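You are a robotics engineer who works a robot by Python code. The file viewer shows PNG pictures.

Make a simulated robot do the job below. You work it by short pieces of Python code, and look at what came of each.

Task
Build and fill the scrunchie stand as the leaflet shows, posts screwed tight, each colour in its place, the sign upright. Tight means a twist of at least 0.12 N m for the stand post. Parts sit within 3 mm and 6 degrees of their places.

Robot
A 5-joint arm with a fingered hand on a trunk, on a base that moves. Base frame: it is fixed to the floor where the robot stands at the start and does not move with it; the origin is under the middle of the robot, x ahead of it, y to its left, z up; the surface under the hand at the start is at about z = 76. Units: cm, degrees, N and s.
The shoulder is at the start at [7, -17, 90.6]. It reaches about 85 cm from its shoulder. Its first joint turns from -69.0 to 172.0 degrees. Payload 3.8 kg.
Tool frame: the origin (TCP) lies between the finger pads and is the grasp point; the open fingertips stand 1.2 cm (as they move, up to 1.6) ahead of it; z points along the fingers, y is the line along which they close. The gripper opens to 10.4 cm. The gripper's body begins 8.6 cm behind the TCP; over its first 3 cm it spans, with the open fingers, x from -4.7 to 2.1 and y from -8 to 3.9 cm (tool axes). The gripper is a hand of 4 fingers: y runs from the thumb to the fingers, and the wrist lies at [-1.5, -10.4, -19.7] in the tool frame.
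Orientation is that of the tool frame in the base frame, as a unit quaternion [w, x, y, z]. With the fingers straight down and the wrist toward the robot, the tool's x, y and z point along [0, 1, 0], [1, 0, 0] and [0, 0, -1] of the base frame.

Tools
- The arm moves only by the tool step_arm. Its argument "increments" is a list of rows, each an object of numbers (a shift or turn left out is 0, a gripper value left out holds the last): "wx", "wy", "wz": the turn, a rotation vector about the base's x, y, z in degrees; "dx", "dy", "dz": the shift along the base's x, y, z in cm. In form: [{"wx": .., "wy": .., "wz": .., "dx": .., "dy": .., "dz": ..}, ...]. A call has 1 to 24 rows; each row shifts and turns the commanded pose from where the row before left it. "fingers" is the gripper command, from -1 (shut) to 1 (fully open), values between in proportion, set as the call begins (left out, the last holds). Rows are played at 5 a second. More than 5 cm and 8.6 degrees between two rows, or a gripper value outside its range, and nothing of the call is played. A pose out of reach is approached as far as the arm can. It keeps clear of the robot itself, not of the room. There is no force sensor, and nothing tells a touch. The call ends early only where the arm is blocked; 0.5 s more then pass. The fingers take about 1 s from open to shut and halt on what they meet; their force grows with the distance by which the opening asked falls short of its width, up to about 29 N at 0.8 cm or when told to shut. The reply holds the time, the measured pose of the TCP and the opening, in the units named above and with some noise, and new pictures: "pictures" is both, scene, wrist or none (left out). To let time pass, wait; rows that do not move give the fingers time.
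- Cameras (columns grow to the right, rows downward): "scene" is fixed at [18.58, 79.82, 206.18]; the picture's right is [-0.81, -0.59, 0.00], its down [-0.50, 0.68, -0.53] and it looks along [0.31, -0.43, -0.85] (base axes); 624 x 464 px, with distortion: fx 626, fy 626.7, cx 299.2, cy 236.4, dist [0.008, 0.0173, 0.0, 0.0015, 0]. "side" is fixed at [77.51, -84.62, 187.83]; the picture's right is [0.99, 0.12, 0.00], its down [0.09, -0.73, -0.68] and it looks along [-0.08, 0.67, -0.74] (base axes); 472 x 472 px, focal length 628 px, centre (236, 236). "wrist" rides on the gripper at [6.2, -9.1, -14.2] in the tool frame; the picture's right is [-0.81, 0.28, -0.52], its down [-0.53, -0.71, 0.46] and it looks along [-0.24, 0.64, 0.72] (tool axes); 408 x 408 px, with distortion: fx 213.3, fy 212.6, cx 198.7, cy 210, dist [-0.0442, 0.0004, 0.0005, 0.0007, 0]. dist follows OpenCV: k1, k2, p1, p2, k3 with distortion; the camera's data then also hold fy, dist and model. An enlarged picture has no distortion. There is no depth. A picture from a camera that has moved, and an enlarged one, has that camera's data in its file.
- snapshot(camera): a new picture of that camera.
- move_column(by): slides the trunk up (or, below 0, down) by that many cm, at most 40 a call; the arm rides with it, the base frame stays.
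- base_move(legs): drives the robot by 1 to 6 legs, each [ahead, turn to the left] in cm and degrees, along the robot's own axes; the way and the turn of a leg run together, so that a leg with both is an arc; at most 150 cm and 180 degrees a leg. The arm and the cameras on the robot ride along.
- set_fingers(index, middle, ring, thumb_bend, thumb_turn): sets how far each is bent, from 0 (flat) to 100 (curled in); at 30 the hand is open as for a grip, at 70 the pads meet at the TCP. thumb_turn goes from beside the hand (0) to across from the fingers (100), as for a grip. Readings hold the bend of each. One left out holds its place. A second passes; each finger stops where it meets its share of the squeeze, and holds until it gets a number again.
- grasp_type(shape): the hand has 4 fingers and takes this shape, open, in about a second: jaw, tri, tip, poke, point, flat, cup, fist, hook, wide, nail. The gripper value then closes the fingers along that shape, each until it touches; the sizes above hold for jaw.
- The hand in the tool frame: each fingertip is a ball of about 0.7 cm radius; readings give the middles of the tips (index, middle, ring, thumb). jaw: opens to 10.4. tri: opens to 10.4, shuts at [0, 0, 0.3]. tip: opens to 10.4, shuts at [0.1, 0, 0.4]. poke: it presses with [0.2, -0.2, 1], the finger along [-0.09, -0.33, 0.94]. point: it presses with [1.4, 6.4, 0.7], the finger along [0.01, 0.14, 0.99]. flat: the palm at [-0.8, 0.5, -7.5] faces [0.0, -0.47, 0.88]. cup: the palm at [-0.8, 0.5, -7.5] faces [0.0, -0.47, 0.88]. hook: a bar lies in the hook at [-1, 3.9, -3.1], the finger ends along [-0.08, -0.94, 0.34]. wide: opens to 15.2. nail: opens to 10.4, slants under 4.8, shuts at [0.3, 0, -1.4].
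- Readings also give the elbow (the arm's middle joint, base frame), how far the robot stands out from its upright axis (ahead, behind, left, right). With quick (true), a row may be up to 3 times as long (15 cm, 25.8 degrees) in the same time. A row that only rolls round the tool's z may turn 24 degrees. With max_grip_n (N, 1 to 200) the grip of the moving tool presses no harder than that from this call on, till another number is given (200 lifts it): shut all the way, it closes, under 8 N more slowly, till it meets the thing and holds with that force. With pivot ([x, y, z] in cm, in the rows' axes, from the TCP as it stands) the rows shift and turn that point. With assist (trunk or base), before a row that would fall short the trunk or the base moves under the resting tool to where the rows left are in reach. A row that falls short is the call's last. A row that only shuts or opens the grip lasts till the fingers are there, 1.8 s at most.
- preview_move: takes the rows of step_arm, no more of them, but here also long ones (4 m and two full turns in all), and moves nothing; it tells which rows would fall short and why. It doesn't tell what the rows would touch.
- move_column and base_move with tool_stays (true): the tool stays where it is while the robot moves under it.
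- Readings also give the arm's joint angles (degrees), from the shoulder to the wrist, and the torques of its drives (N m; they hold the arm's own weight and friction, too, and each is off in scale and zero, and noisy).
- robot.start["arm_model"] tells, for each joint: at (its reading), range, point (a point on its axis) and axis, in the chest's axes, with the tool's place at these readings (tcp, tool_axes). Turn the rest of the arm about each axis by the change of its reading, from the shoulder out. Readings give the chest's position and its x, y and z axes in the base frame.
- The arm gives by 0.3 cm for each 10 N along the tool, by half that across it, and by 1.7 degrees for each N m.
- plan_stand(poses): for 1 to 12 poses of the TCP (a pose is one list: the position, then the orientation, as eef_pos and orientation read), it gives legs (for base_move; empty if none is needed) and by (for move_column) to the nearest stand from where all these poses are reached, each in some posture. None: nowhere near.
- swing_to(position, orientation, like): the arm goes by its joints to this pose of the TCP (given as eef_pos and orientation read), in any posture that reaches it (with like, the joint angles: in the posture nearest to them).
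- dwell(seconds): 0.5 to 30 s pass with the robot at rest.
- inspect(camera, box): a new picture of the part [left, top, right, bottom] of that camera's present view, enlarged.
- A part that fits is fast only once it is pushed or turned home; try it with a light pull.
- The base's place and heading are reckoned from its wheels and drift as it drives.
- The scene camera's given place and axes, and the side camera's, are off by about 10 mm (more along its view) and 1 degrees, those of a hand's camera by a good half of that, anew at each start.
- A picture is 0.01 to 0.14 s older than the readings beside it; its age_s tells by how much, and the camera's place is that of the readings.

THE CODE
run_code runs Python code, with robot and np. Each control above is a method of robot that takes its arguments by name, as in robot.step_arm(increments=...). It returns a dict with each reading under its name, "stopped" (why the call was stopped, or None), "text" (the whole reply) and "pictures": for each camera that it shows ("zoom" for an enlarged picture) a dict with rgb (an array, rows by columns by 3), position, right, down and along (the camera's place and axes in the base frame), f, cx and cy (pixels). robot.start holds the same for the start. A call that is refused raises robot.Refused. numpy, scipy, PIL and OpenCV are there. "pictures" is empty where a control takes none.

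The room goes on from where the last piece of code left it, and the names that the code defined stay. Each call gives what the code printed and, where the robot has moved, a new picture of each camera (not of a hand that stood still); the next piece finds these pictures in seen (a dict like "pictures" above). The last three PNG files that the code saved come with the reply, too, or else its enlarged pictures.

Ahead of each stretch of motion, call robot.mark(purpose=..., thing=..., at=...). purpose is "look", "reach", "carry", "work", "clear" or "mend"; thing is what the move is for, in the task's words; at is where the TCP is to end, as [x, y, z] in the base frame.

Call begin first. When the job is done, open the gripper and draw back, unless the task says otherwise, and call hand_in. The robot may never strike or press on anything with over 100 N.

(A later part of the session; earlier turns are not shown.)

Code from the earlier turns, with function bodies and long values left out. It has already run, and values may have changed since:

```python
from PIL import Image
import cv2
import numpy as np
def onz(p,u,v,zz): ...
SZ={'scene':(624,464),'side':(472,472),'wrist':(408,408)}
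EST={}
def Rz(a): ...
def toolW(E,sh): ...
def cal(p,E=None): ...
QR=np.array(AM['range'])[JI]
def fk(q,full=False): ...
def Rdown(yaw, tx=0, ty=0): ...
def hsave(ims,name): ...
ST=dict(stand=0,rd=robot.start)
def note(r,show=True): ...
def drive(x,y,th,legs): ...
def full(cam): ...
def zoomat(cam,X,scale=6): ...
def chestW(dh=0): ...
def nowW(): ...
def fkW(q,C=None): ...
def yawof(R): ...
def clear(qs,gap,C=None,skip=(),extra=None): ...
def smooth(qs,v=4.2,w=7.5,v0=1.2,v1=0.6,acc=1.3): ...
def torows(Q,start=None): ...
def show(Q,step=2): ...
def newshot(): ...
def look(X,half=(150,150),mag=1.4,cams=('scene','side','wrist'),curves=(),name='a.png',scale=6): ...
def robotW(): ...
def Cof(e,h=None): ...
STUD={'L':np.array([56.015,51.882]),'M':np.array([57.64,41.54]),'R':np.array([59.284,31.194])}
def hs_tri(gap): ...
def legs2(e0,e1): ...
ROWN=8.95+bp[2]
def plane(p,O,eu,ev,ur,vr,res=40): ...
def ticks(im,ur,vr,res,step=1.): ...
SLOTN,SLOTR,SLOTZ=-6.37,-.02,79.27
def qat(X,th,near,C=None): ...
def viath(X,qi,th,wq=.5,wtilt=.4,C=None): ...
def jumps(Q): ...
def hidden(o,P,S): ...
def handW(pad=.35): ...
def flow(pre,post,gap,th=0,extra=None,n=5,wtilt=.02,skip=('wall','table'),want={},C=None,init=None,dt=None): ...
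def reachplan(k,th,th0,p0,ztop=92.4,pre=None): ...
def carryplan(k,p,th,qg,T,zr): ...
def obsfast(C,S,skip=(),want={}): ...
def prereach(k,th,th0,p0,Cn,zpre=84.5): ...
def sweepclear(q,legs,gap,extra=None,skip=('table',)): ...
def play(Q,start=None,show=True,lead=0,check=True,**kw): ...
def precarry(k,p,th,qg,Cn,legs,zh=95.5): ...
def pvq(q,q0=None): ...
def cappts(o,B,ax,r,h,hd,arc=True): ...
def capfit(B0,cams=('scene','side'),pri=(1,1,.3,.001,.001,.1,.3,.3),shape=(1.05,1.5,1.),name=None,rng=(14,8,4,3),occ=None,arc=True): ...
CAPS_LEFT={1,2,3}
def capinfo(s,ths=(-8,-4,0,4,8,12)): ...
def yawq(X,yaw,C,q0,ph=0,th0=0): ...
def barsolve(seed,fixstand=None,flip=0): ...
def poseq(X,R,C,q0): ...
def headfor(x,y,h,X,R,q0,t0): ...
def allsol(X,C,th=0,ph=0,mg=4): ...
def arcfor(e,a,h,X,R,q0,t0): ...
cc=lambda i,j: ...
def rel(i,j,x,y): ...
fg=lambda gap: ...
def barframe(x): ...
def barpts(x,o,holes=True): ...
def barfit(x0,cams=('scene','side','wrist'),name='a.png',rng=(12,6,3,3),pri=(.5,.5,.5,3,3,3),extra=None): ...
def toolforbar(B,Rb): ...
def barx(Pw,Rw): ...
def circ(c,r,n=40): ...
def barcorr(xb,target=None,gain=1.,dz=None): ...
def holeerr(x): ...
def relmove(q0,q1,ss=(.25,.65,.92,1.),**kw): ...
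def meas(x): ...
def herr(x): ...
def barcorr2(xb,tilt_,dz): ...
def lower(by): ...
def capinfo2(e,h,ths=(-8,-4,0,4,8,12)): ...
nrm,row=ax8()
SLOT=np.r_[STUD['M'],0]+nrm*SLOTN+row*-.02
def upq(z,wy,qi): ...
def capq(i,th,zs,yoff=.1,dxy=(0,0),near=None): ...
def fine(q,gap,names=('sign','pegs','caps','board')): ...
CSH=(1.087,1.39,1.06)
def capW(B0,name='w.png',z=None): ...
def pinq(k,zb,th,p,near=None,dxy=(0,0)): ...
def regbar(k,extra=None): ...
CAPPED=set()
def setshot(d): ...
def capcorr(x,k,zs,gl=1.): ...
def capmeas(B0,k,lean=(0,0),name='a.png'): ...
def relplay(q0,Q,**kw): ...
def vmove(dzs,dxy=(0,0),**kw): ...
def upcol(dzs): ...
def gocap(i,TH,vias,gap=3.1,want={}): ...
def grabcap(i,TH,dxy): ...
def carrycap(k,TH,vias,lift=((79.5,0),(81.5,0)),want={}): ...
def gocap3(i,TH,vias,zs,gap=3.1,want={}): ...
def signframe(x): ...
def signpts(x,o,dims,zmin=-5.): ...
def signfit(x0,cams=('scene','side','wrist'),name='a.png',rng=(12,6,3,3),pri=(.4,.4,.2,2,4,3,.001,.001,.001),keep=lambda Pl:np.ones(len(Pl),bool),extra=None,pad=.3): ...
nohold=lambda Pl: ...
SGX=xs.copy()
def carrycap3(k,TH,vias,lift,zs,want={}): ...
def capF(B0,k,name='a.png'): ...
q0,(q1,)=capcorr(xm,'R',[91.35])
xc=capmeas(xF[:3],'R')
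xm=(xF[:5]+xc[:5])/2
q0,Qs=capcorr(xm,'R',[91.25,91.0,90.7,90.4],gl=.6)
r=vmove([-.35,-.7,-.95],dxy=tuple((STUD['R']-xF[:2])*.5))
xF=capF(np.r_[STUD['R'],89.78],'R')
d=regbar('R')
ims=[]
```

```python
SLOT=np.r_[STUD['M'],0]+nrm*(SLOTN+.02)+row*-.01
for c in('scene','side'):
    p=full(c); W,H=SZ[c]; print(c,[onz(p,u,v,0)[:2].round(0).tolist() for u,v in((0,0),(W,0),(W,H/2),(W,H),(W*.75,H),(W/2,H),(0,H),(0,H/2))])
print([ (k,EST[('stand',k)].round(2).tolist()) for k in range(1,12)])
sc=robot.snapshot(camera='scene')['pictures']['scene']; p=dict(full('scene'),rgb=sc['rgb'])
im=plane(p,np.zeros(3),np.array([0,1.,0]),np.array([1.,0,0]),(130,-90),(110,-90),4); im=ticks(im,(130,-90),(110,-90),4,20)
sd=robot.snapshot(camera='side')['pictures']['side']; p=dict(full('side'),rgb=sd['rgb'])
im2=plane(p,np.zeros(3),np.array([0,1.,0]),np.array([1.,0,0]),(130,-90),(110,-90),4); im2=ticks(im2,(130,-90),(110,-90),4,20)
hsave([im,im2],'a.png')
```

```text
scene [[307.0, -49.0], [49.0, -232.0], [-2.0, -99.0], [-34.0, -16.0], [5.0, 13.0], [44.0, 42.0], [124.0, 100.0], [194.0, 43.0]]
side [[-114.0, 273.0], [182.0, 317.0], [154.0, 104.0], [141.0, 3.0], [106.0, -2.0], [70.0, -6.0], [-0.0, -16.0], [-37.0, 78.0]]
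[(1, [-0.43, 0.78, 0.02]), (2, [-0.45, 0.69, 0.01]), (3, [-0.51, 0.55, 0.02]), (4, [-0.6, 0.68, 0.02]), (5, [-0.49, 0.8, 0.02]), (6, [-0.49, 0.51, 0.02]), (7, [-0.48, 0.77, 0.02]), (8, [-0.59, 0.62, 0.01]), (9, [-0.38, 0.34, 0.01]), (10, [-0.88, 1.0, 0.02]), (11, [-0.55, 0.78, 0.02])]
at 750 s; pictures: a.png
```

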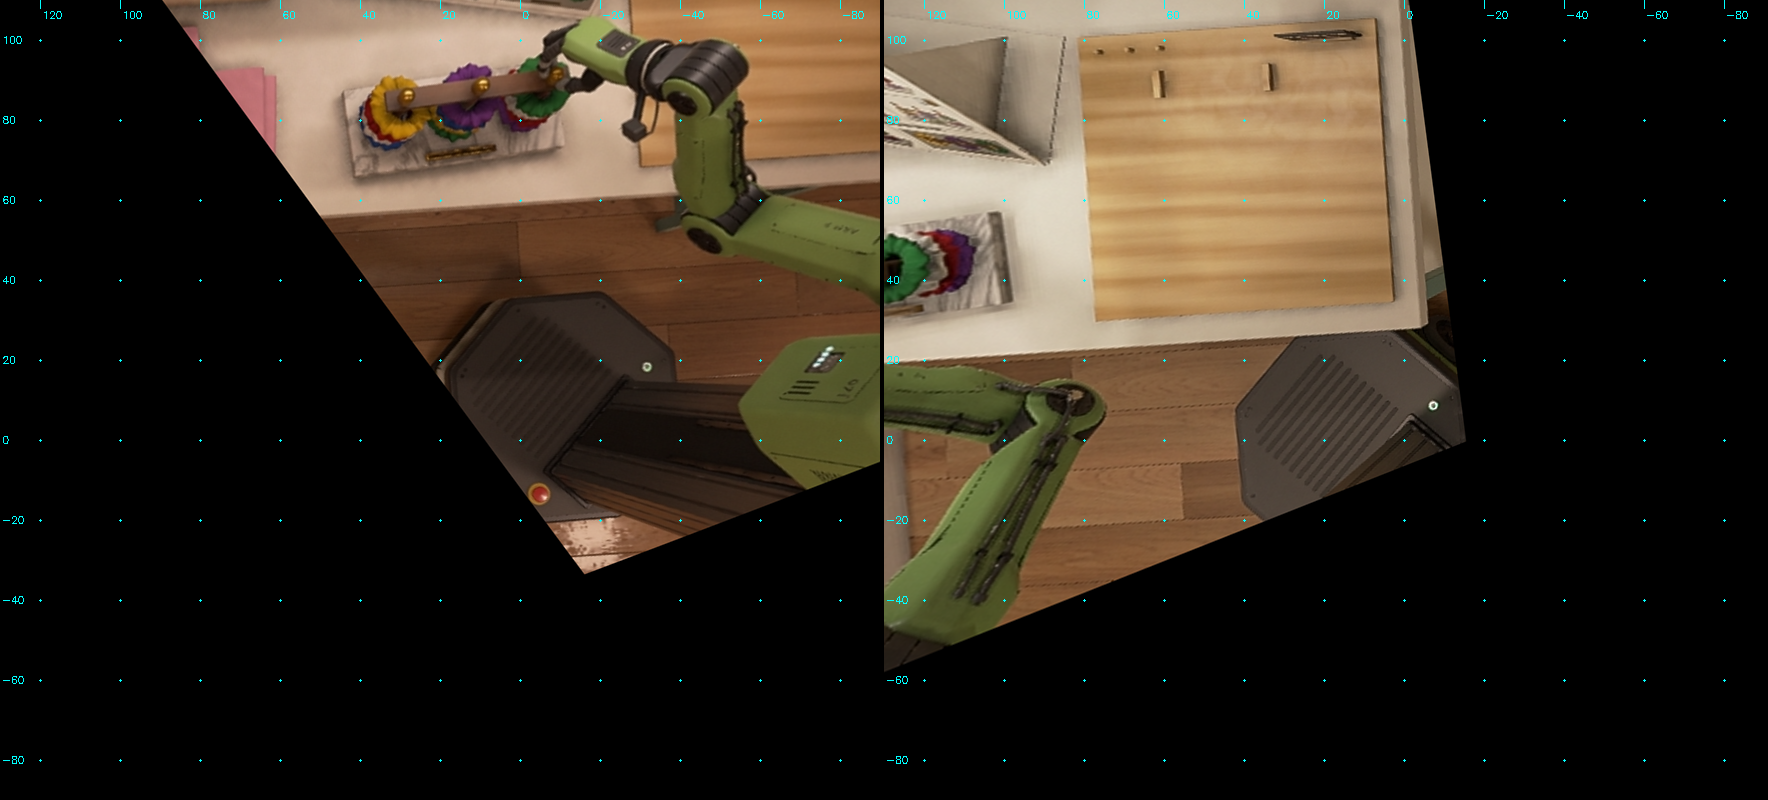

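```python
XSP=np.r_[SLOT[:2],82.7]; E3=robotW(); print(E3)
for h in (112,115,118.8):
    q,lean,res=yawq(np.r_[SGX[:2],81.25],SGX[5]-93.5,Cof(E3,h),np.array([42,55,26,-74,100.])); print(h,q.round(0),round(lean,1),round(res,2))
out=[]
for th in (10,14):
  for h in (122,128,134,140):
    for x in (-14,-8,-2,4,10):
      for y in (20,30,40,50,60,70,80):
        q,t,e=headfor(x,y,h,XSP,Rdown(ROWN-93.5,0,th),np.array([10,40,85,-95,115.]),45)
        if e<.05 and min((q-QR[:,0]).min(),(QR[:,1]-q).min())>7:
            c,L_=legs2(E3,(x,y,t)); out.append((round(c),th,h,x,y,round(t),q.round(0).astype(int).tolist(),np.round(L_).tolist()))
for o in sorted(out)[:40]: print(o)
```

```text
(np.float64(9.21200921974279), np.float64(-0.22500228902858838), np.float64(49.61732567537406))
112 [ 44.  58.  33. -87.  97.] 9.8 0.0
115 [ 43.  57.  30. -82. 100.] 10.9 0.0
118.8 [ 40.  55.  26. -75. 104.] 13.5 0.0
(77, 14, 140, -2, 20, 77, [6, 27, 69, -105, 157], [[0.0, 69.0], [23.0, 0.0], [0.0, -42.0]])
(78, 10, 140, -2, 20, 74, [9, 26, 66, -106, 152], [[0.0, 69.0], [23.0, 0.0], [0.0, -45.0]])
(81, 14, 140, -2, 30, 69, [-4, 28, 81, -105, 154], [[0.0, 102.0], [35.0, -82.0]])
(81, 14, 140, 4, 40, 65, [-21, 28, 98, -105, 159], [[0.0, 80.0], [43.0, -65.0]])
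(82, 10, 140, -2, 30, 67, [-1, 27, 79, -106, 149], [[0.0, 104.0], [36.0, -87.0]])
(82, 10, 140, 4, 40, 62, [-17, 27, 96, -107, 152], [[0.0, 83.0], [43.0, -71.0]])
(88, 10, 140, 10, 50, 58, [-34, 28, 107, -101, 157], [[0.0, 71.0], [53.0, -62.0]])
(89, 10, 140, -8, 20, 74, [17, 30, 51, -97, 147], [[0.0, 81.0], [27.0, 0.0], [0.0, -56.0]])
(89, 14, 140, -8, 20, 76, [13, 30, 55, -97, 151], [[0.0, 81.0], [27.0, 0.0], [0.0, -54.0]])
(91, 14, 140, -2, 40, 61, [-12, 30, 88, -101, 151], [[0.0, 100.0], [46.0, -89.0]])
(92, 14, 140, -8, 30, 68, [4, 31, 68, -98, 148], [[0.0, 70.0], [35.0, 0.0], [0.0, -52.0]])
(93, 10, 140, -8, 30, 66, [8, 30, 65, -99, 144], [[0.0, 70.0], [35.0, 0.0], [0.0, -54.0]])
(93, 10, 140, -2, 40, 59, [-8, 29, 86, -103, 145], [[0.0, 56.0], [42.0, 0.0], [0.0, -47.0]])
(95, 14, 140, 4, 50, 56, [-28, 32, 100, -97, 155], [[0.0, 86.0], [55.0, -80.0]])
(97, 10, 140, 4, 50, 53, [-23, 30, 99, -100, 147], [[0.0, 46.0], [50.0, 0.0], [0.0, -43.0]])
(98, 10, 140, -14, 20, 78, [29, 35, 23, -81, 141], [[0.0, 89.0], [31.0, 0.0], [0.0, -61.0]])
(98, 14, 140, -14, 20, 78, [24, 35, 32, -84, 146], [[0.0, 89.0], [31.0, 0.0], [0.0, -61.0]])
(100, 10, 134, -14, 20, 73, [24, 35, 48, -100, 139], [[0.0, 89.0], [31.0, 0.0], [0.0, -66.0]])
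(100, 10, 140, -8, 40, 58, [1, 31, 73, -97, 139], [[0.0, 64.0], [44.0, 0.0], [0.0, -55.0]])
(100, 14, 134, -14, 20, 74, [20, 35, 53, -100, 143], [[0.0, 89.0], [31.0, 0.0], [0.0, -65.0]])
(100, 14, 140, -8, 40, 60, [-3, 32, 76, -96, 145], [[0.0, 64.0], [44.0, 0.0], [0.0, -54.0]])
(101, 14, 134, -8, 40, 56, [-2, 34, 88, -107, 141], [[0.0, 64.0], [44.0, 0.0], [0.0, -57.0]])
(101, 14, 140, -14, 30, 68, [13, 34, 51, -89, 143], [[0.0, 78.0], [38.0, 0.0], [0.0, -59.0]])
(101, 14, 140, 10, 60, 52, [-44, 35, 106, -88, 162], [[0.0, 77.0], [65.0, -74.0]])
(102, 10, 140, -14, 30, 67, [17, 33, 47, -89, 138], [[0.0, 78.0], [38.0, 0.0], [0.0, -60.0]])
(102, 14, 134, -14, 30, 65, [12, 35, 66, -102, 140], [[0.0, 78.0], [38.0, 0.0], [0.0, -63.0]])
(103, 10, 134, -14, 30, 64, [16, 34, 63, -103, 136], [[0.0, 78.0], [38.0, 0.0], [0.0, -64.0]])
(103, 10, 140, -2, 50, 50, [-13, 32, 88, -97, 140], [[0.0, 53.0], [51.0, 0.0], [0.0, -53.0]])
(103, 14, 140, -2, 50, 52, [-17, 33, 91, -95, 146], [[0.0, 53.0], [51.0, 0.0], [0.0, -50.0]])
(104, 10, 140, 10, 60, 47, [-38, 34, 106, -92, 151], [[0.0, 40.0], [60.0, 0.0], [0.0, -43.0]])
(104, 14, 134, -2, 50, 48, [-15, 35, 102, -106, 141], [[0.0, 53.0], [51.0, 0.0], [0.0, -55.0]])
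(105, 10, 134, -2, 50, 46, [-11, 33, 100, -108, 135], [[0.0, 53.0], [51.0, 0.0], [0.0, -57.0]])
(105, 14, 134, 10, 60, 43, [-40, 39, 119, -100, 154], [[0.0, 40.0], [60.0, 0.0], [0.0, -46.0]])
(106, 10, 134, 10, 60, 40, [-34, 36, 118, -103, 144], [[0.0, 40.0], [60.0, 0.0], [0.0, -50.0]])
(107, 14, 140, -14, 40, 60, [6, 35, 60, -88, 139], [[0.0, 70.0], [46.0, 0.0], [0.0, -60.0]])
(108, 10, 140, -14, 40, 58, [10, 34, 56, -89, 134], [[0.0, 70.0], [46.0, 0.0], [0.0, -62.0]])
(108, 14, 134, -14, 40, 56, [7, 36, 74, -100, 136], [[0.0, 70.0], [46.0, 0.0], [0.0, -64.0]])
(109, 10, 134, -14, 40, 55, [10, 35, 70, -101, 131], [[0.0, 70.0], [46.0, 0.0], [0.0, -65.0]])
(109, 14, 140, -8, 50, 51, [-7, 35, 78, -90, 140], [[0.0, 59.0], [53.0, 0.0], [0.0, -58.0]])
(109, 14, 140, 4, 60, 45, [-30, 36, 99, -89, 149], [[0.0, 45.0], [60.0, 0.0], [0.0, -49.0]])
at 750 s; pictures: none, as the robot has not moved
```

```python
for th in (10,13.5):
  for h in (136,140,143):
    for a in (-12,-6,0,6,12,18):
        q,t,e=arcfor(E3,a,h,XSP,Rdown(ROWN-93.5,0,th),np.array([10,25,70,-105,155.]),35)
        if e<.6: print(th,h,a,round(t,1),np.round(drive(*E3,[[a,t]]),0),q.round(0).astype(int).tolist(),round(e,2))
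out=[]
for th in (10,13.5):
  for h in (140,143):
    for x in (-6,-3,0,3,6,9,12):
      for y in (5,10,15,20,25,30,35,40):
        q,t,e=headfor(x,y,h,XSP,Rdown(ROWN-93.5,0,th),np.array([5,27,75,-105,150.]),70)
        if e<.05 and min((q-QR[:,0]).min(),(QR[:,1]-q).min())>7:
            c,L_=legs2(E3,(x,y,t)); out.append((round(c),th,h,x,y,round(t),q.round(0).astype(int).tolist(),np.round(L_).tolist()))
for o in sorted(out)[:16]: print(o)
```

```text
10 136 -6 46.4 [ 7. -6. 96.] [38, 26, 28, -102, 162] 0.0
10 140 0 42.0 [ 9. -0. 92.] [27, 22, 42, -105, 164] 0.0
10 143 0 44.0 [ 9. -0. 94.] [31, 22, 28, -94, 165] 0.0
10 143 6 39.6 [11.  5. 89.] [17, 18, 54, -106, 167] 0.0
10 143 12 37.7 [14. 11. 87.] [6, 17, 70, -111, 169] 0.0
13.5 136 -6 47.9 [ 8. -6. 98.] [34, 27, 34, -104, 165] 0.0
13.5 140 -6 54.0 [  8.  -6. 104.] [42, 30, 5, -84, 166] 0.43
13.5 140 0 44.1 [ 9. -0. 94.] [24, 23, 46, -105, 168] 0.0
13.5 143 0 46.0 [ 9. -0. 96.] [27, 23, 33, -96, 168] 0.0
(31, 10, 143, 9, 5, 89, [20, 20, 49, -103, 165], [[0.0, 46.0], [5.0, -7.0]])
(37, 10, 143, 9, 10, 86, [11, 19, 61, -107, 165], [[0.0, 47.0], [10.0, -11.0]])
(51, 10, 143, 6, 15, 81, [7, 21, 66, -107, 161], [[0.0, 73.0], [16.0, -41.0]])
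(54, 10, 143, 6, 10, 85, [14, 21, 56, -104, 162], [[0.0, 58.0], [11.0, 0.0], [0.0, -23.0]])
(55, 10, 143, 6, 20, 78, [1, 21, 74, -108, 161], [[0.0, 70.0], [21.0, -41.0]])
(58, 10, 140, 6, 5, 87, [21, 22, 52, -107, 161], [[0.0, 72.0], [6.0, 0.0], [0.0, -35.0]])
(58, 10, 143, 6, 5, 88, [23, 22, 41, -99, 162], [[0.0, 72.0], [6.0, 0.0], [0.0, -33.0]])
(58, 13.5, 140, 6, 5, 89, [18, 23, 55, -107, 165], [[0.0, 72.0], [6.0, 0.0], [0.0, -32.0]])
(59, 13.5, 143, 6, 25, 78, [-8, 23, 83, -106, 165], [[0.0, 67.0], [26.0, -39.0]])
(60, 10, 143, 6, 25, 75, [-5, 22, 81, -107, 160], [[0.0, 70.0], [26.0, -44.0]])
(61, 10, 143, 9, 30, 74, [-14, 21, 90, -108, 162], [[0.0, 57.0], [31.0, -32.0]])
(62, 13.5, 143, 3, 20, 79, [1, 24, 71, -104, 162], [[0.0, 85.0], [22.0, -55.0]])
(63, 10, 143, 3, 20, 77, [4, 23, 69, -105, 158], [[0.0, 87.0], [22.0, -60.0]])
(63, 13.5, 143, 3, 15, 83, [7, 24, 63, -103, 163], [[0.0, 92.0], [17.0, -59.0]])
(64, 10, 143, 3, 15, 80, [10, 23, 60, -103, 159], [[0.0, 63.0], [16.0, 0.0], [0.0, -32.0]])
(64, 13.5, 143, 3, 10, 86, [15, 24, 52, -100, 163], [[0.0, 72.0], [12.0, 0.0], [0.0, -35.0]])
at 750 s; pictures: none, as the robot has not moved
```

```python
def armS(q,C,gap=9.9):
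    P,R=fkW(q,C); S=hs_tri(gap); D=[]
    for a,b in[(0,1),(1,2),(2,3),(4,5),(5,6),(6,7),(10,11),(11,12),(12,13),(13,15),(3,14),(7,14),(14,15),(15,16),(16,17)]: D+=[S[a]+(S[b]-S[a])*s for s in np.linspace(0,1,5)]
    D=np.array(D+[S[18]]); _,_,pts,_=fk(q,True); c,Rc=C; A=[np.r_[c+Rc@(pts[2]+(pts[3]-pts[2])*s),4.8] for s in np.linspace(0,1,8)]+[np.r_[c+Rc@(pts[1]+(pts[2]-pts[1])*s),6] for s in np.linspace(0,1,8)]
    return np.vstack([np.c_[P+D[:,:3]@R.T,D[:,3]],A])
SP_=np.array([np.r_[SLOT[:2],79.4]+row*s for s in(5,2.5,0,-2.5,-5)])
for h,a in((140,0),(138,-3),(141,3),(136,-6),(142,0)):
    q,t,e=arcfor(E3,a,h,XSP,Rdown(ROWN-93.5,0,11.3),np.array([25,22,45,-105,162.]),42); C=Cof(drive(*E3,[[a,t]]),h)
    S=armS(q,C); print(h,a,round(t,1),q.round(0),round(e,2),pvq(q),'elbow',(C[0]+C[1]@fk(q,True)[2][2]).round(0),[(c,(~hidden(full(c)['position'],SP_,S)).astype(int).tolist()) for c in('scene','side')],clear([q],9.9,C))
print(robot.start['arm_model'])
```

```text
140 0 42.8 [  26.   22.   44. -105.  166.] 0.0 every row is in reach elbow [ 38.  24. 113.] [('scene', [0, 0, 0, 0, 0]), ('side', [1, 0, 0, 0, 1])] {'table': (5.3, 0, 4), 'marble': (3.1, 0, 4), 'M': (5.9, 0, 3), 'R': (5.5, 0, 0), 'L': (5.5, 0, 10), 'stacks': (2.3, 0, 10), 'bar': (4.3, 0, 12), 'slot': (2.3, 0, 4), 'capson': (4.7, 0, 18)}
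138 -3 44.4 [  31.   24.   38. -105.  164.] 0.0 every row is in reach elbow [ 37.  25. 113.] [('scene', [0, 0, 0, 0, 0]), ('side', [1, 0, 0, 0, 1])] {'table': (5.3, 0, 4), 'marble': (3.1, 0, 4), 'M': (5.9, 0, 3), 'R': (5.5, 0, 0), 'L': (5.5, 0, 10), 'stacks': (2.3, 0, 10), 'bar': (4.3, 0, 12), 'slot': (2.3, 0, 4), 'capson': (4.7, 0, 18)}
141 3 41.2 [  20.   20.   51. -107.  167.] 0.0 every row is in reach elbow [ 39.  24. 112.] [('scene', [0, 0, 0, 0, 0]), ('side', [1, 0, 0, 0, 1])] {'table': (5.3, 0, 4), 'marble': (3.1, 0, 4), 'M': (5.9, 0, 3), 'R': (5.5, 0, 0), 'L': (5.5, 0, 10), 'stacks': (2.3, 0, 10), 'bar': (4.3, 0, 12), 'slot': (2.3, 0, 4), 'capson': (4.7, 0, 18)}
136 -6 46.9 [  36.   27.   31. -103.  163.] 0.0 every row is in reach elbow [ 36.  25. 113.] [('scene', [0, 0, 0, 0, 0]), ('side', [1, 0, 0, 0, 1])] {'table': (5.3, 0, 4), 'marble': (3.1, 0, 4), 'M': (5.9, 0, 3), 'R': (5.5, 0, 0), 'L': (5.5, 0, 10), 'stacks': (2.3, 0, 10), 'bar': (4.3, 0, 12), 'slot': (2.3, 0, 4), 'capson': (4.7, 0, 18)}
142 0 43.9 [ 28.  22.  35. -99. 166.] 0.0 every row is in reach elbow [ 37.  26. 116.] [('scene', [0, 0, 0, 0, 0]), ('side', [1, 0, 0, 0, 1])] {'table': (5.3, 0, 4), 'marble': (3.1, 0, 4), 'M': (5.9, 0, 3), 'R': (5.5, 0, 0), 'L': (5.5, 0, 10), 'stacks': (2.3, 0, 10), 'bar': (4.3, 0, 12), 'slot': (2.3, 0, 4), 'capson': (4.7, 0, 18)}
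{'at': [127.21, -2.71, 0.0, 24.95, 0.0, -115.17, 2.7], 'range': [[-66.0, 170.0], [-23.0, 147.0], [0.0, 0.0], [2.0, 144.0], [0.0, 0.0], [-115.0, 115.0], [-172.0, 172.0]], 'point': [[7.0, -10.03, 0.01], [7.0, -16.95, 0.01], [15.1, -16.47, 6.16], [32.21, -15.34, 22.88], [39.06, -14.89, 29.51], [48.04, -14.07, 46.55], [51.35, -14.07, 42.15]], 'axis': [[0.0, -1.0, 0.0001], [0.6048, -0.0001, -0.7963], [0.0, 0.0, 0.0], [0.0376, -0.9989, 0.0287], [0.0, 0.0, 0.0], [0.0376, -0.9989, 0.0287], [0.6018, -0.0003, -0.7986]], 'slides': [False, False, False, False, False, False, False], 'tcp': [58.49, -12.57, 26.82], 'tool_axes': [[0.0, 1.0, -0.0003], [1.0, 0.0, 0.0], [0.0, -0.0003, -1.0]]}
at 750 s; pictures: scene, wrist, side
```

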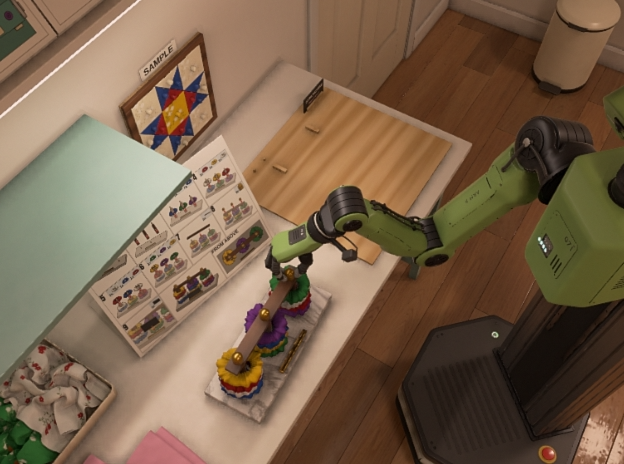

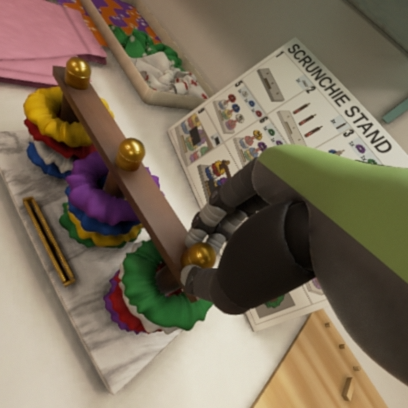

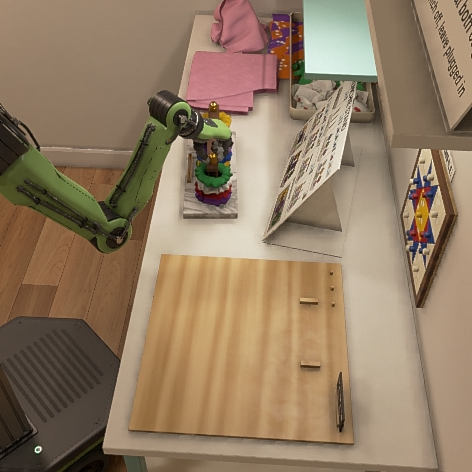

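```python
def signtool(top,yaw,th,dn=.29,dyaw=3.8,dz=-.67):
    """tool pose that has the sign's end edges between the index and the thumb"""
    U=Rz(np.radians(yaw)); return np.array(top)-U[:,0]*dn+[0,0,dz],yaw-90-dyaw
Xg,yg=signtool(SGX[:3],SGX[5],11); print(Xg,yg)
C=chestW(); qh,THS,res=yawq(Xg+[0,0,3.],yg,C,np.array([43,57,30,-82,100.])); print(qh.round(1),THS,res)
post=[qat(Xg+[-d,e_,z],THS,qh) for z,d,e_ in((6.,.6,.8),(4.2,.1,.1))]+[qh]
pre=upcol((1.6,3.7)); print(pre[-1].round(0))
ini=np.array([viath(X,pre[-1]+(post[0]-pre[-1])*s,THS,wq=.3,wtilt=.3) for X,s in (([60.5,28,96],.03),([68,17,95.5],.2),([78,-1,94],.5),([86.5,-16,91.5],.85),([90,-21.8,89],.98))])
ws=flow(pre,post,3.2,th=THS,init=ini,want={'leaflet':4.2,'leafsup':3,'bar':3.,'stacks':3.,'pegs':2,'board':2,'capson':2.2,'sign':2.2})
Q=smooth(ws,v=4.8,w=8.4,v0=.9,v1=.7,acc=1.6); show(Q,1); print(jumps(Q),clear(Q,3.2))
rows=torows(Q,ST['cmd']); print(len(Q),max(np.hypot(np.hypot(r_['dx'],r_['dy']),r_['dz']) for r_ in rows),max(np.hypot(np.hypot(r_['wx'],r_['wy']),r_['wz']) for r_ in rows))
print(clear([qh],10.4,Cof(robotW(),chestW()[0][2]-3),skip=('sign',)))
```

```text
[ 91.145 -23.65   81.249] -90.09706572838019
[ 42.2  56.1  28.7 -81.7 100.1] 10.519733553812475 1.5987211554602254e-13
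[  30.    4.  118. -109.    9.]
22 [[59.1, 30.2, 92.4, 3.3], [59.6, 29.8, 95.3, 3.3], [63.2, 27.1, 95.7, 3.8], [66.4, 24.0, 95.5, 3.9], [69.2, 21.2, 95.1, 3.7], [71.7, 18.6, 94.7, 3.4], [74.0, 16.1, 94.3, 2.8], [76.1, 13.7, 93.7, 2.2], [78.2, 11.4, 93.3, 1.9], [80.1, 9.0, 92.9, 1.9], [81.9, 6.5, 92.4, 2.3], [83.5, 4.1, 92.0, 3.0], [85.0, 1.4, 91.5, 3.7], [86.4, -1.4, 91.0, 4.6], [87.6, -4.4, 90.5, 5.5], [88.6, -7.8, 90.0, 6.4], [89.5, -11.8, 89.5, 7.6], [90.1, -16.4, 88.9, 9.0], [90.3, -20.2, 88.4, 10.0], [90.6, -22.9, 87.2, 10.5], [91.1, -23.6, 85.4, 10.5], [91.1, -23.7, 84.2, 10.5]]
(array([3.9, 5.9, 7.8, 6. , 6.6]), np.float64(4.9)) {'R': (1.6, 0, 10), 'stacks': (4.2, 0, 10), 'bar': (1.7, 0, 10), 'capson': (0.7, 0, 10), 'leaflet': (3.7, 7, 0), 'sign': (1.3, 21, 10)}
22 4.61296359124571 8.22463158711509
{'table': (3.8, 0, 4), 'board': (3.1, 0, 4), 'pegs': (4.4, 0, 10)}
at 750 s; pictures: none, as the robot has not moved
```

```python
robot.mark(purpose='clear',thing='brass cap',at=[59.8,29.3,94.6])
r=note(robot.step_arm(increments=[{}],fingers=fg(3.2)),False); print(r['finger_gap'],r['fingertips']); assert r['finger_gap']>2.7
robot.mark(purpose='reach',thing='sign',at=[90.9,-25.0,81.3])
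r=play(Q,start=ST['cmd']); newshot()
for k in 'LMR': x=capfit(np.r_[STUD[k],89.76],pri=(.3,.3,.15,.06,.06,.001,.001,.001),shape=CSH,rng=(8,4,3)); print((x[:2]-STUD[k]).round(2))
r=note(robot.grasp_type(shape='wide')); newshot(); print(r['fingertips'],r['bend'])
look(SGX[:3],half=(230,230),mag=1.0,name='b.png',scale=5)
```

```text
3.21 [[0.91, 2.34, 0.43], [-0.86, 2.34, 0.4], [-2.5, -0.72, -5.62], [0.02, -2.48, 0.24]]
t 756.3 gap 3.19 q [ 42.5  56.1  27.5 -80.6 100. ] tq [ 9.62 12.14  3.59  0.19  0.12] err [ 0.01 -0.23 -0.1 ] [ 0.23  0.08 -0.06] world [ 91.16 -23.88  84.15] yaw -90.2
cap [56.209 50.764 89.772] lean [-1.4 -0.5] r,h,dome [1.09 1.39 1.06] 0.33 [38, 35]
[-0.01 -0.03]
cap [57.674 40.393 89.756] lean [ 0.5 -0.7] r,h,dome [1.09 1.39 1.06] 0.39 [38, 38]
[-0.01 -0.04]
cap [59.188 30.1   89.735] lean [1.9 0.3] r,h,dome [1.09 1.39 1.06] 0.26 [38, 38]
[0.01 0.04]
t 757.2 stopped None P [90.87, -25.22, 84.14] gap 14.79 q [42.5, 56.1, 27.6, -80.6, 100.1] tq [8.72, 13.18, 4.09, 0.0, 0.08]
[[0.6, 8.22, -1.32], [-1.06, 7.89, -0.97], [-2.83, 7.88, -1.43], [-0.14, -8.18, -1.31]] [15.0, 19.0, 17.0, 0.0, 100.0]
at 757 s; pictures: scene, wrist, side, b.png
```

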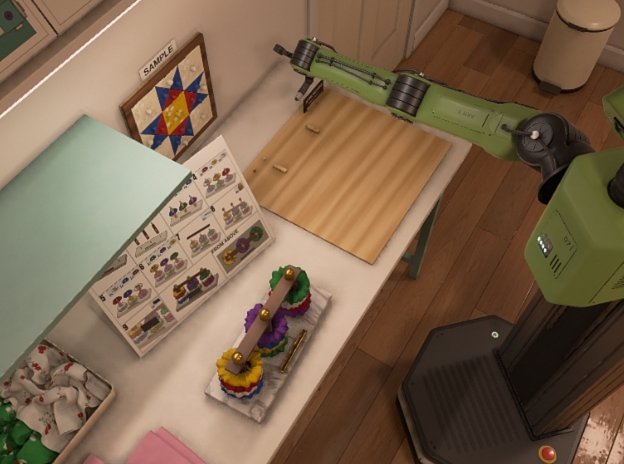

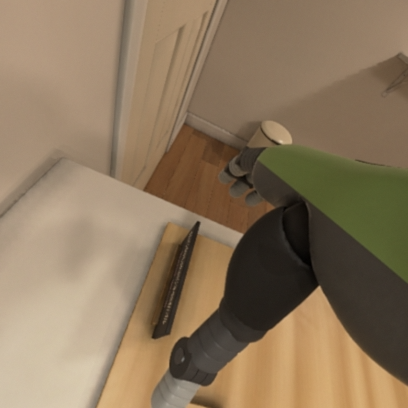

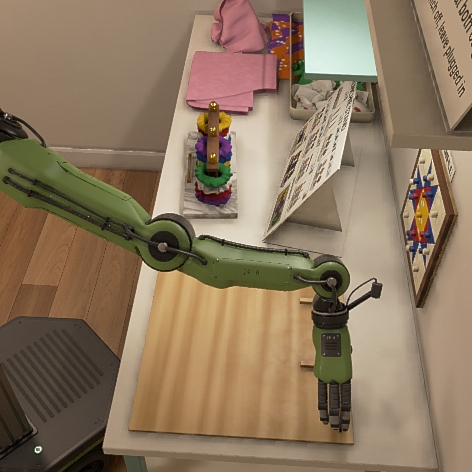

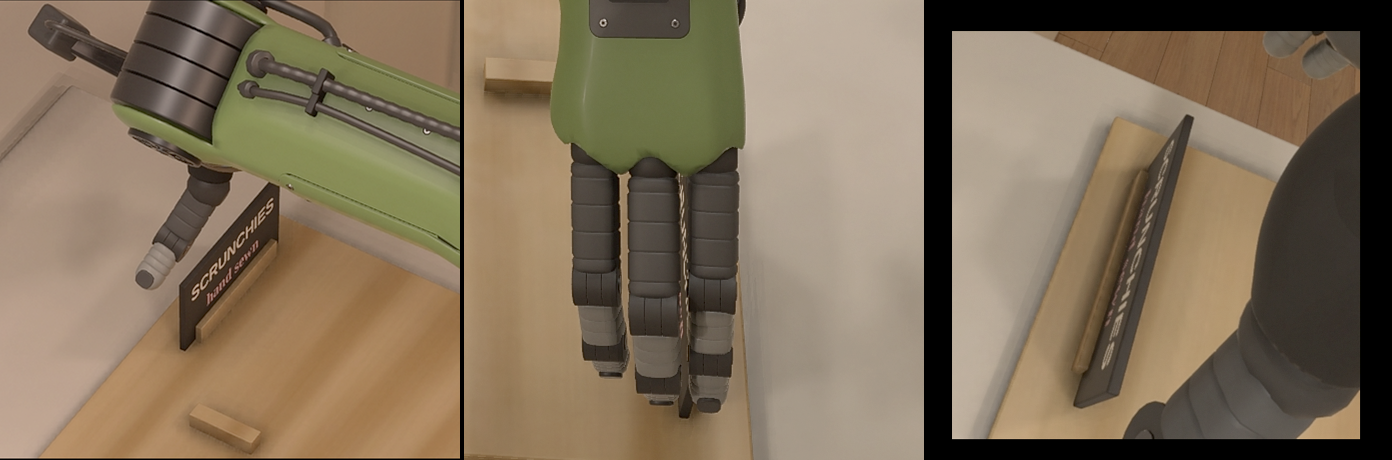

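```python
def regsign():
    x=signfit(SGX[:6],cams=('wrist',),pri=(.4,.4,.02,.01,.01,.5,.001,.001,.001),keep=nohold,name='w.png',pad=.1)
    d=SGX[:3]-x[:3]; print('hand offset',d.round(2),'yaw',round(SGX[5]-x[5],2)); return d,SGX[5]-x[5]
d,dyw=regsign(); P,R=nowW(); print(P+d,yawof(R)+dyw,'wanted',Xg+[0,0,3],yg)
corr=(Xg+[0,0,3.])-(P+d); print(corr)
fw=lambda gap:gap/7.6-1
robot.mark(purpose='reach',thing='sign',at=[90.9,-25.0,81.3])
r=vmove([0,0,0],dxy=tuple(corr[:2]),fingers=fw(11.2),max_grip_n=8); print(r['fingertips'],r['bend'])
d,dyw=regsign(); setshot(d)
def tipsW(): P,R=toolW(EST,ST['shot']); return P+np.array(ST['rd']['fingertips'])@R.T
Bs,Rs=signframe(SGX); print(((tipsW()-Bs)@Rs).round(2))
look(SGX[:3],half=(230,230),mag=1.0,name='b.png',scale=5,curves=[[t_] for t_ in tipsW()])
```

```text
sign [ 91.43 -23.65  81.92   0.    -0.1    3.65   9.89   5.     0.38] 0.11 [24, 24]
hand offset [0.   0.01 0.  ] yaw 0.05
[ 91.172 -23.832  84.141] -90.10507087786219 wanted [ 91.145 -23.65   84.249] -90.09706572838019
[-0.027  0.181  0.108]
t 759.8 gap 10.82 q [ 42.4  56.   28.  -81.1 100.2] tq [ 9.51 12.48  3.69  0.    0.08] err [ 0.   -0.34 -0.1 ] [ 0.24  0.07 -0.08] world [ 91.13 -23.81  84.15] yaw -90.3
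[[0.61, 5.63, 0.38], [-1.1, 6.33, 0.17], [-2.87, 6.3, -0.2], [0.0, -6.49, -0.05]] [31.0, 28.0, 27.0, 38.0, 97.0]
sign [ 91.43 -23.78  81.92   0.    -0.1    3.6    9.89   5.     0.38] 0.11 [24, 16]
hand offset [0.   0.15 0.  ] yaw 0.11
[[-0.02 -5.67  1.95]
 [-1.78 -6.25  1.84]
 [-3.59 -6.09  1.89]
 [ 0.14  6.47  2.31]]
at 760 s; pictures: scene, wrist, side, w.png, b.png
```

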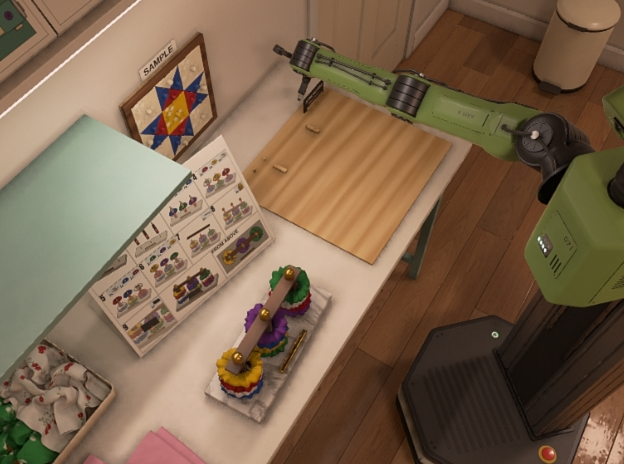

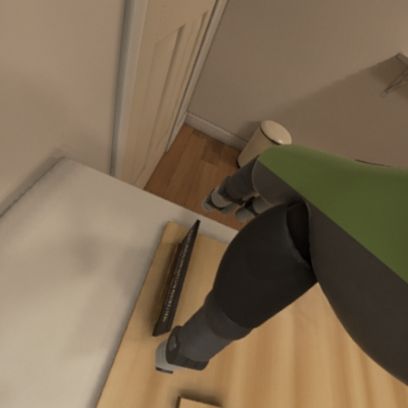

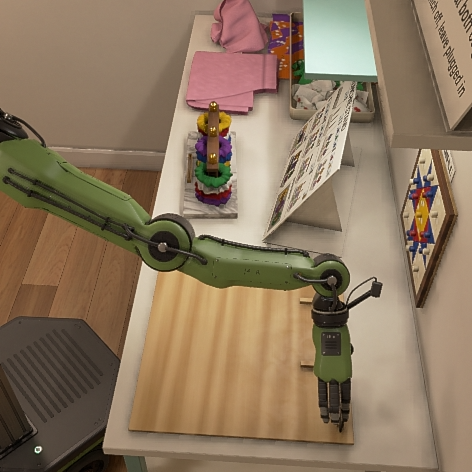

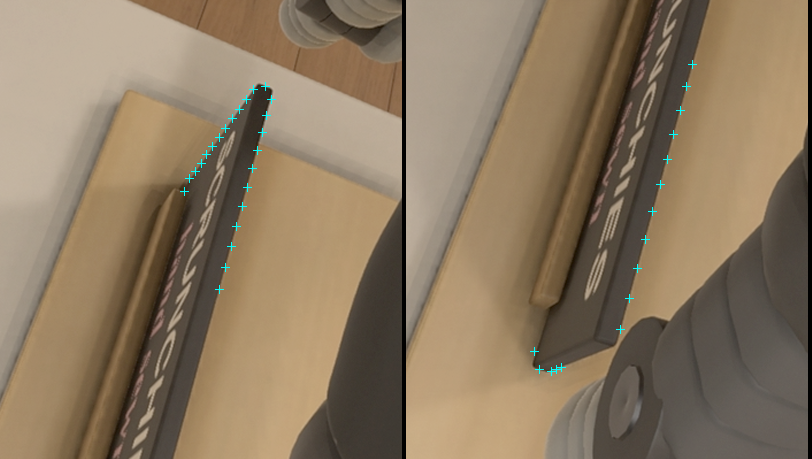

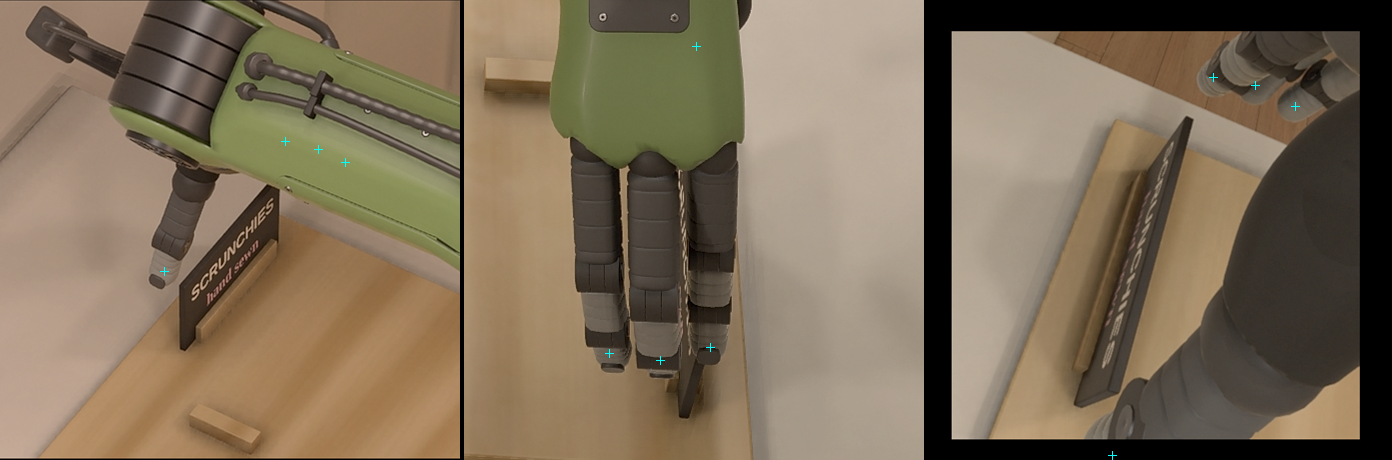

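```python
r=note(robot.step_arm(increments=[{}],fingers=fw(12.0),max_grip_n=8),False); newshot(); print(r['t'],r['finger_gap'],r['fingertips'],r['bend'])
d,dyw=regsign(); setshot(d); print(((tipsW()-Bs)@Rs).round(2))
look(SGX[:3],half=(230,230),mag=1.0,name='b.png',scale=5,curves=[[t_] for t_ in tipsW()])
```

```text
765.0 11.53 [[0.58, 6.51, 0.01], [-1.15, 6.68, -0.02], [-2.74, 6.7, -0.5], [-0.01, -6.64, -0.24]] [25.0, 26.0, 25.0, 6.0, 98.0]
sign [ 91.43 -23.78  81.92   0.    -0.1    3.58   9.89   5.     0.38] 0.11 [24, 24]
hand offset [0.01 0.15 0.  ] yaw 0.12
[[-0.18 -6.54  2.3 ]
 [-1.89 -6.59  2.02]
 [-3.54 -6.5   2.21]
 [ 0.11  6.62  2.5 ]]
at 765 s; pictures: scene, wrist, side, w.png, b.png
```

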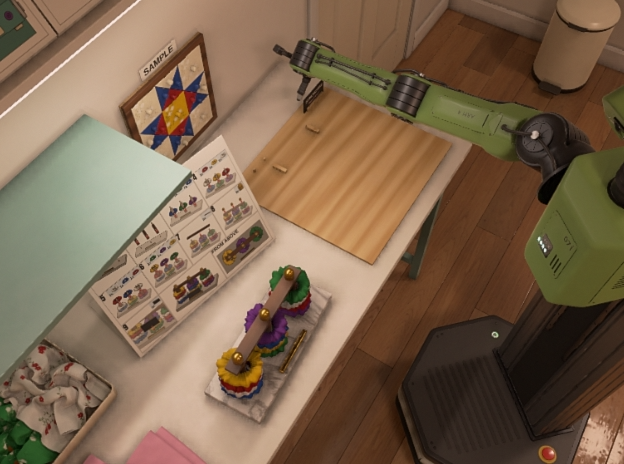

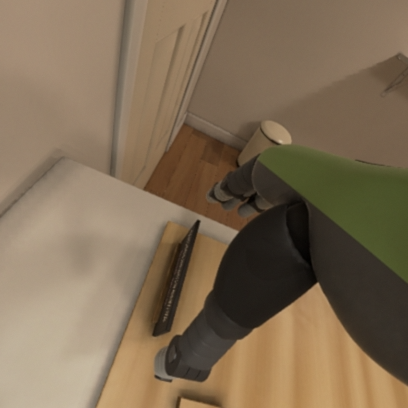

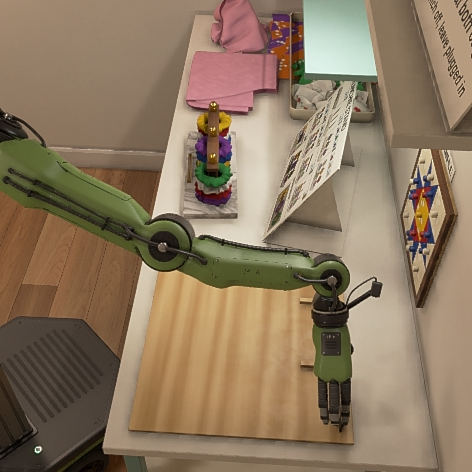

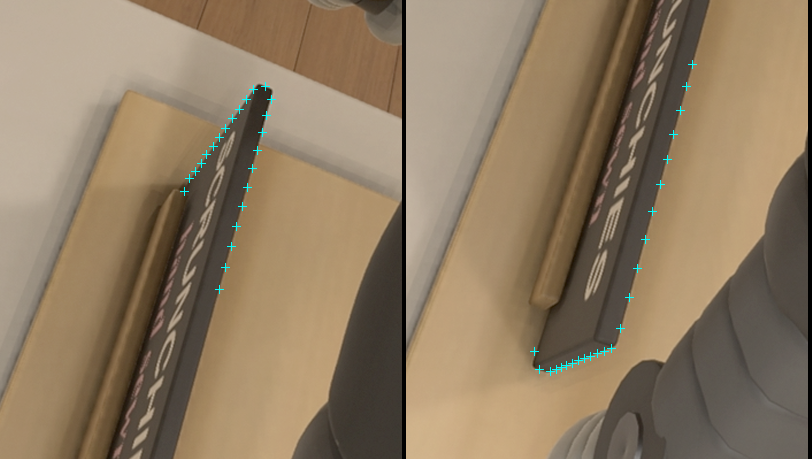

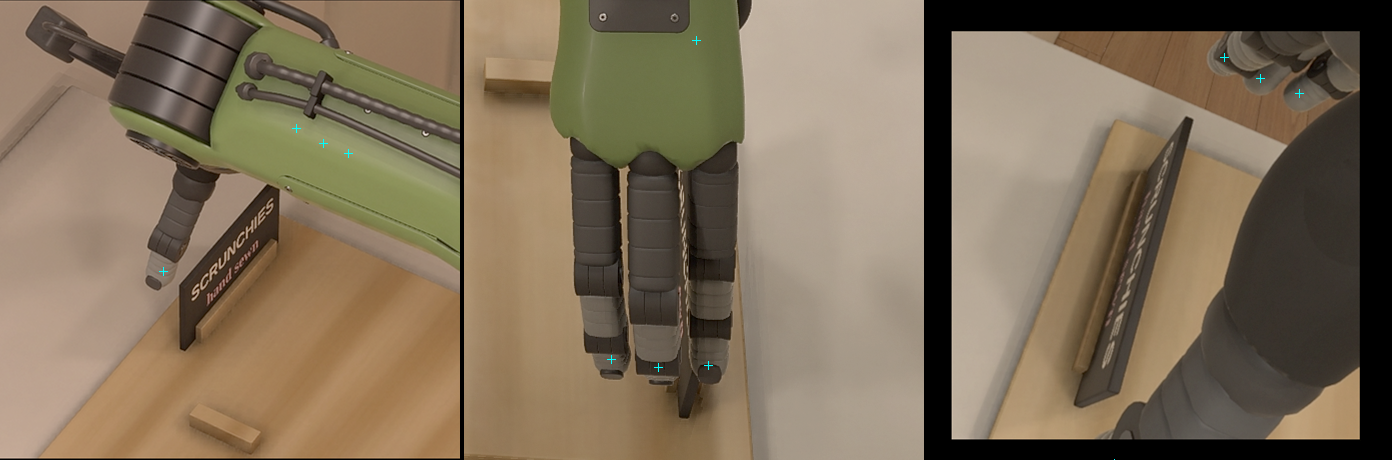

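```python
robot.mark(purpose='reach',thing='sign',at=[90.9,-25.0,81.25])
r=lower(-2.9); d,dyw=regsign(); setshot(d); print(((tipsW()-Bs)@Rs).round(2))
look(SGX[:3],half=(230,230),mag=1.0,name='a.png',scale=5,curves=[[t_] for t_ in tipsW()])
```

```text
t 766.0 None gap 11.53 tq [ 8.64 11.93  4.21  0.08  0.1 ] err [ 0.04 -0.1   0.  ] chest 115.91 [[0.58, 6.51, 0.01], [-1.15, 6.68, -0.02], [-2.74, 6.7, -0.5], [-0.01, -6.64, -0.24]]
sign [ 91.48 -23.59  81.92   0.    -0.1    3.64   9.89   5.     0.38] 0.11 [24, 24]
hand offset [-0.05 -0.05  0.  ] yaw 0.06
[[-0.19 -6.49 -0.48]
 [-1.91 -6.54 -0.77]
 [-3.56 -6.45 -0.58]
 [ 0.1   6.67 -0.32]]
at 766 s; pictures: scene, wrist, side, w.png, a.png
```

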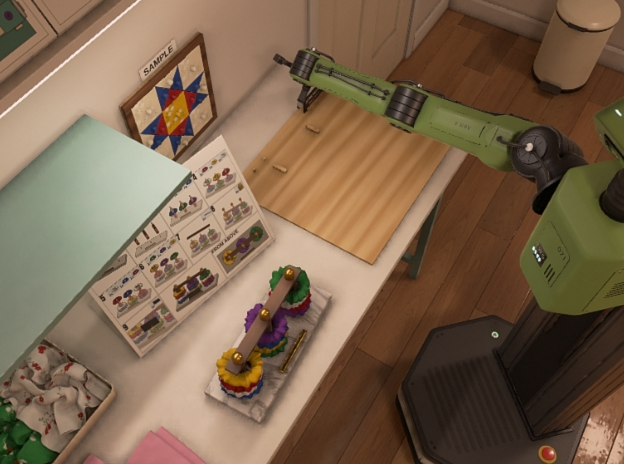

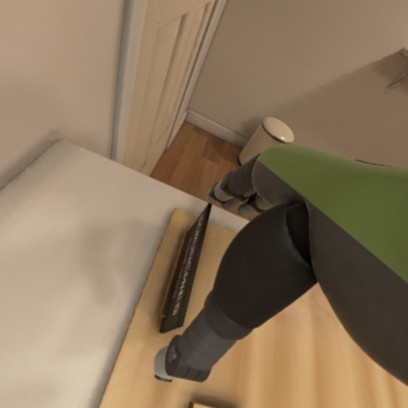

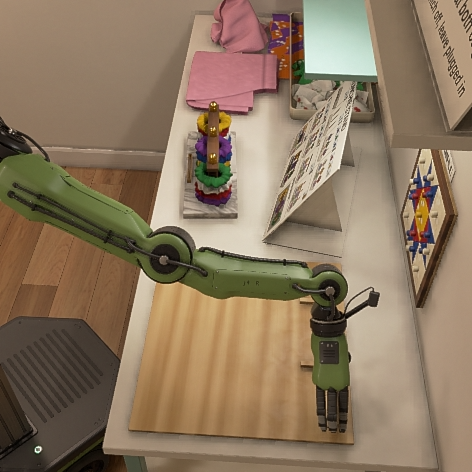

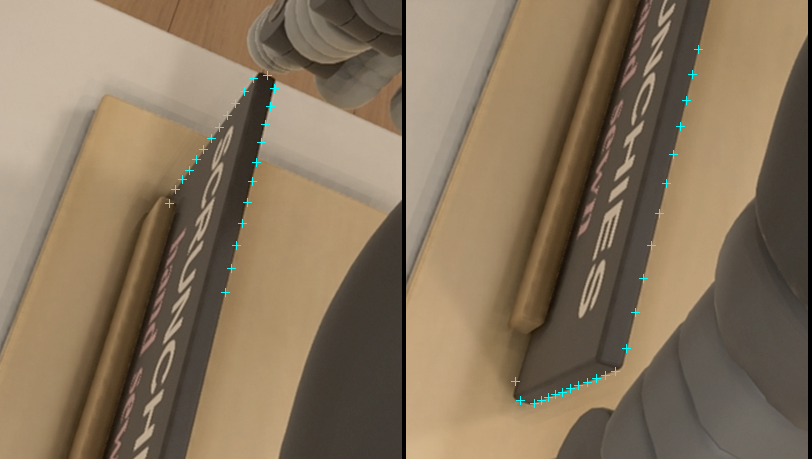

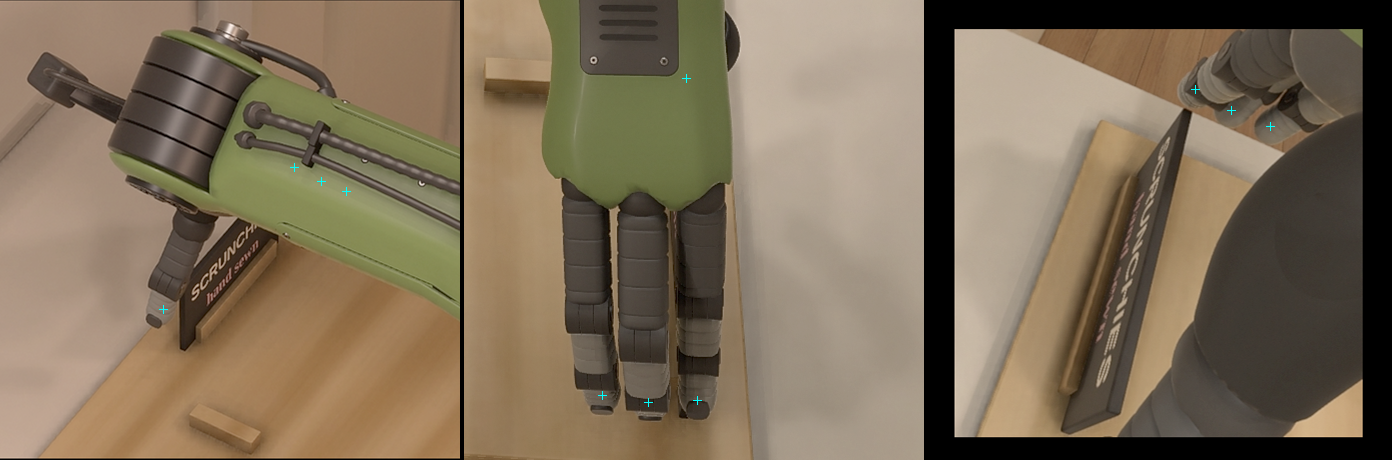

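```python
r=note(robot.step_arm(increments=[{}],fingers=fw(9.5),max_grip_n=8),False); newshot(); print(r['t'],r['finger_gap'],r['fingertips'],r['bend'])
setshot(d); xs=signfit(SGX[:6],pri=(.4,.4,.2,2,4,3,.001,.001,.001),keep=nohold,name='w.png',pad=.2); Bs,Rs=signframe(xs); print(((tipsW()-Bs)@Rs).round(2))
look(SGX[:3],half=(230,230),mag=1.0,name='a.png',scale=5,curves=[[t_] for t_ in tipsW()])
```

```text
767.5 9.29 [[0.46, 4.49, 0.51], [-1.02, 5.51, 0.29], [-2.7, 5.01, -0.01], [-0.18, -4.74, 0.46]] [41.0, 33.0, 38.0, 34.0, 99.0]
sign [ 91.57 -22.99  82.48  -2.67  -0.14   3.79   9.89   5.     0.38] 0.37 [7, 3, 9, 2]
[[-0.34 -5.15 -1.84]
 [-1.91 -6.05 -1.93]
 [-3.57 -5.43 -1.9 ]
 [-0.32  4.1  -1.46]]
at 768 s; pictures: scene, wrist, side, w.png, a.png
```

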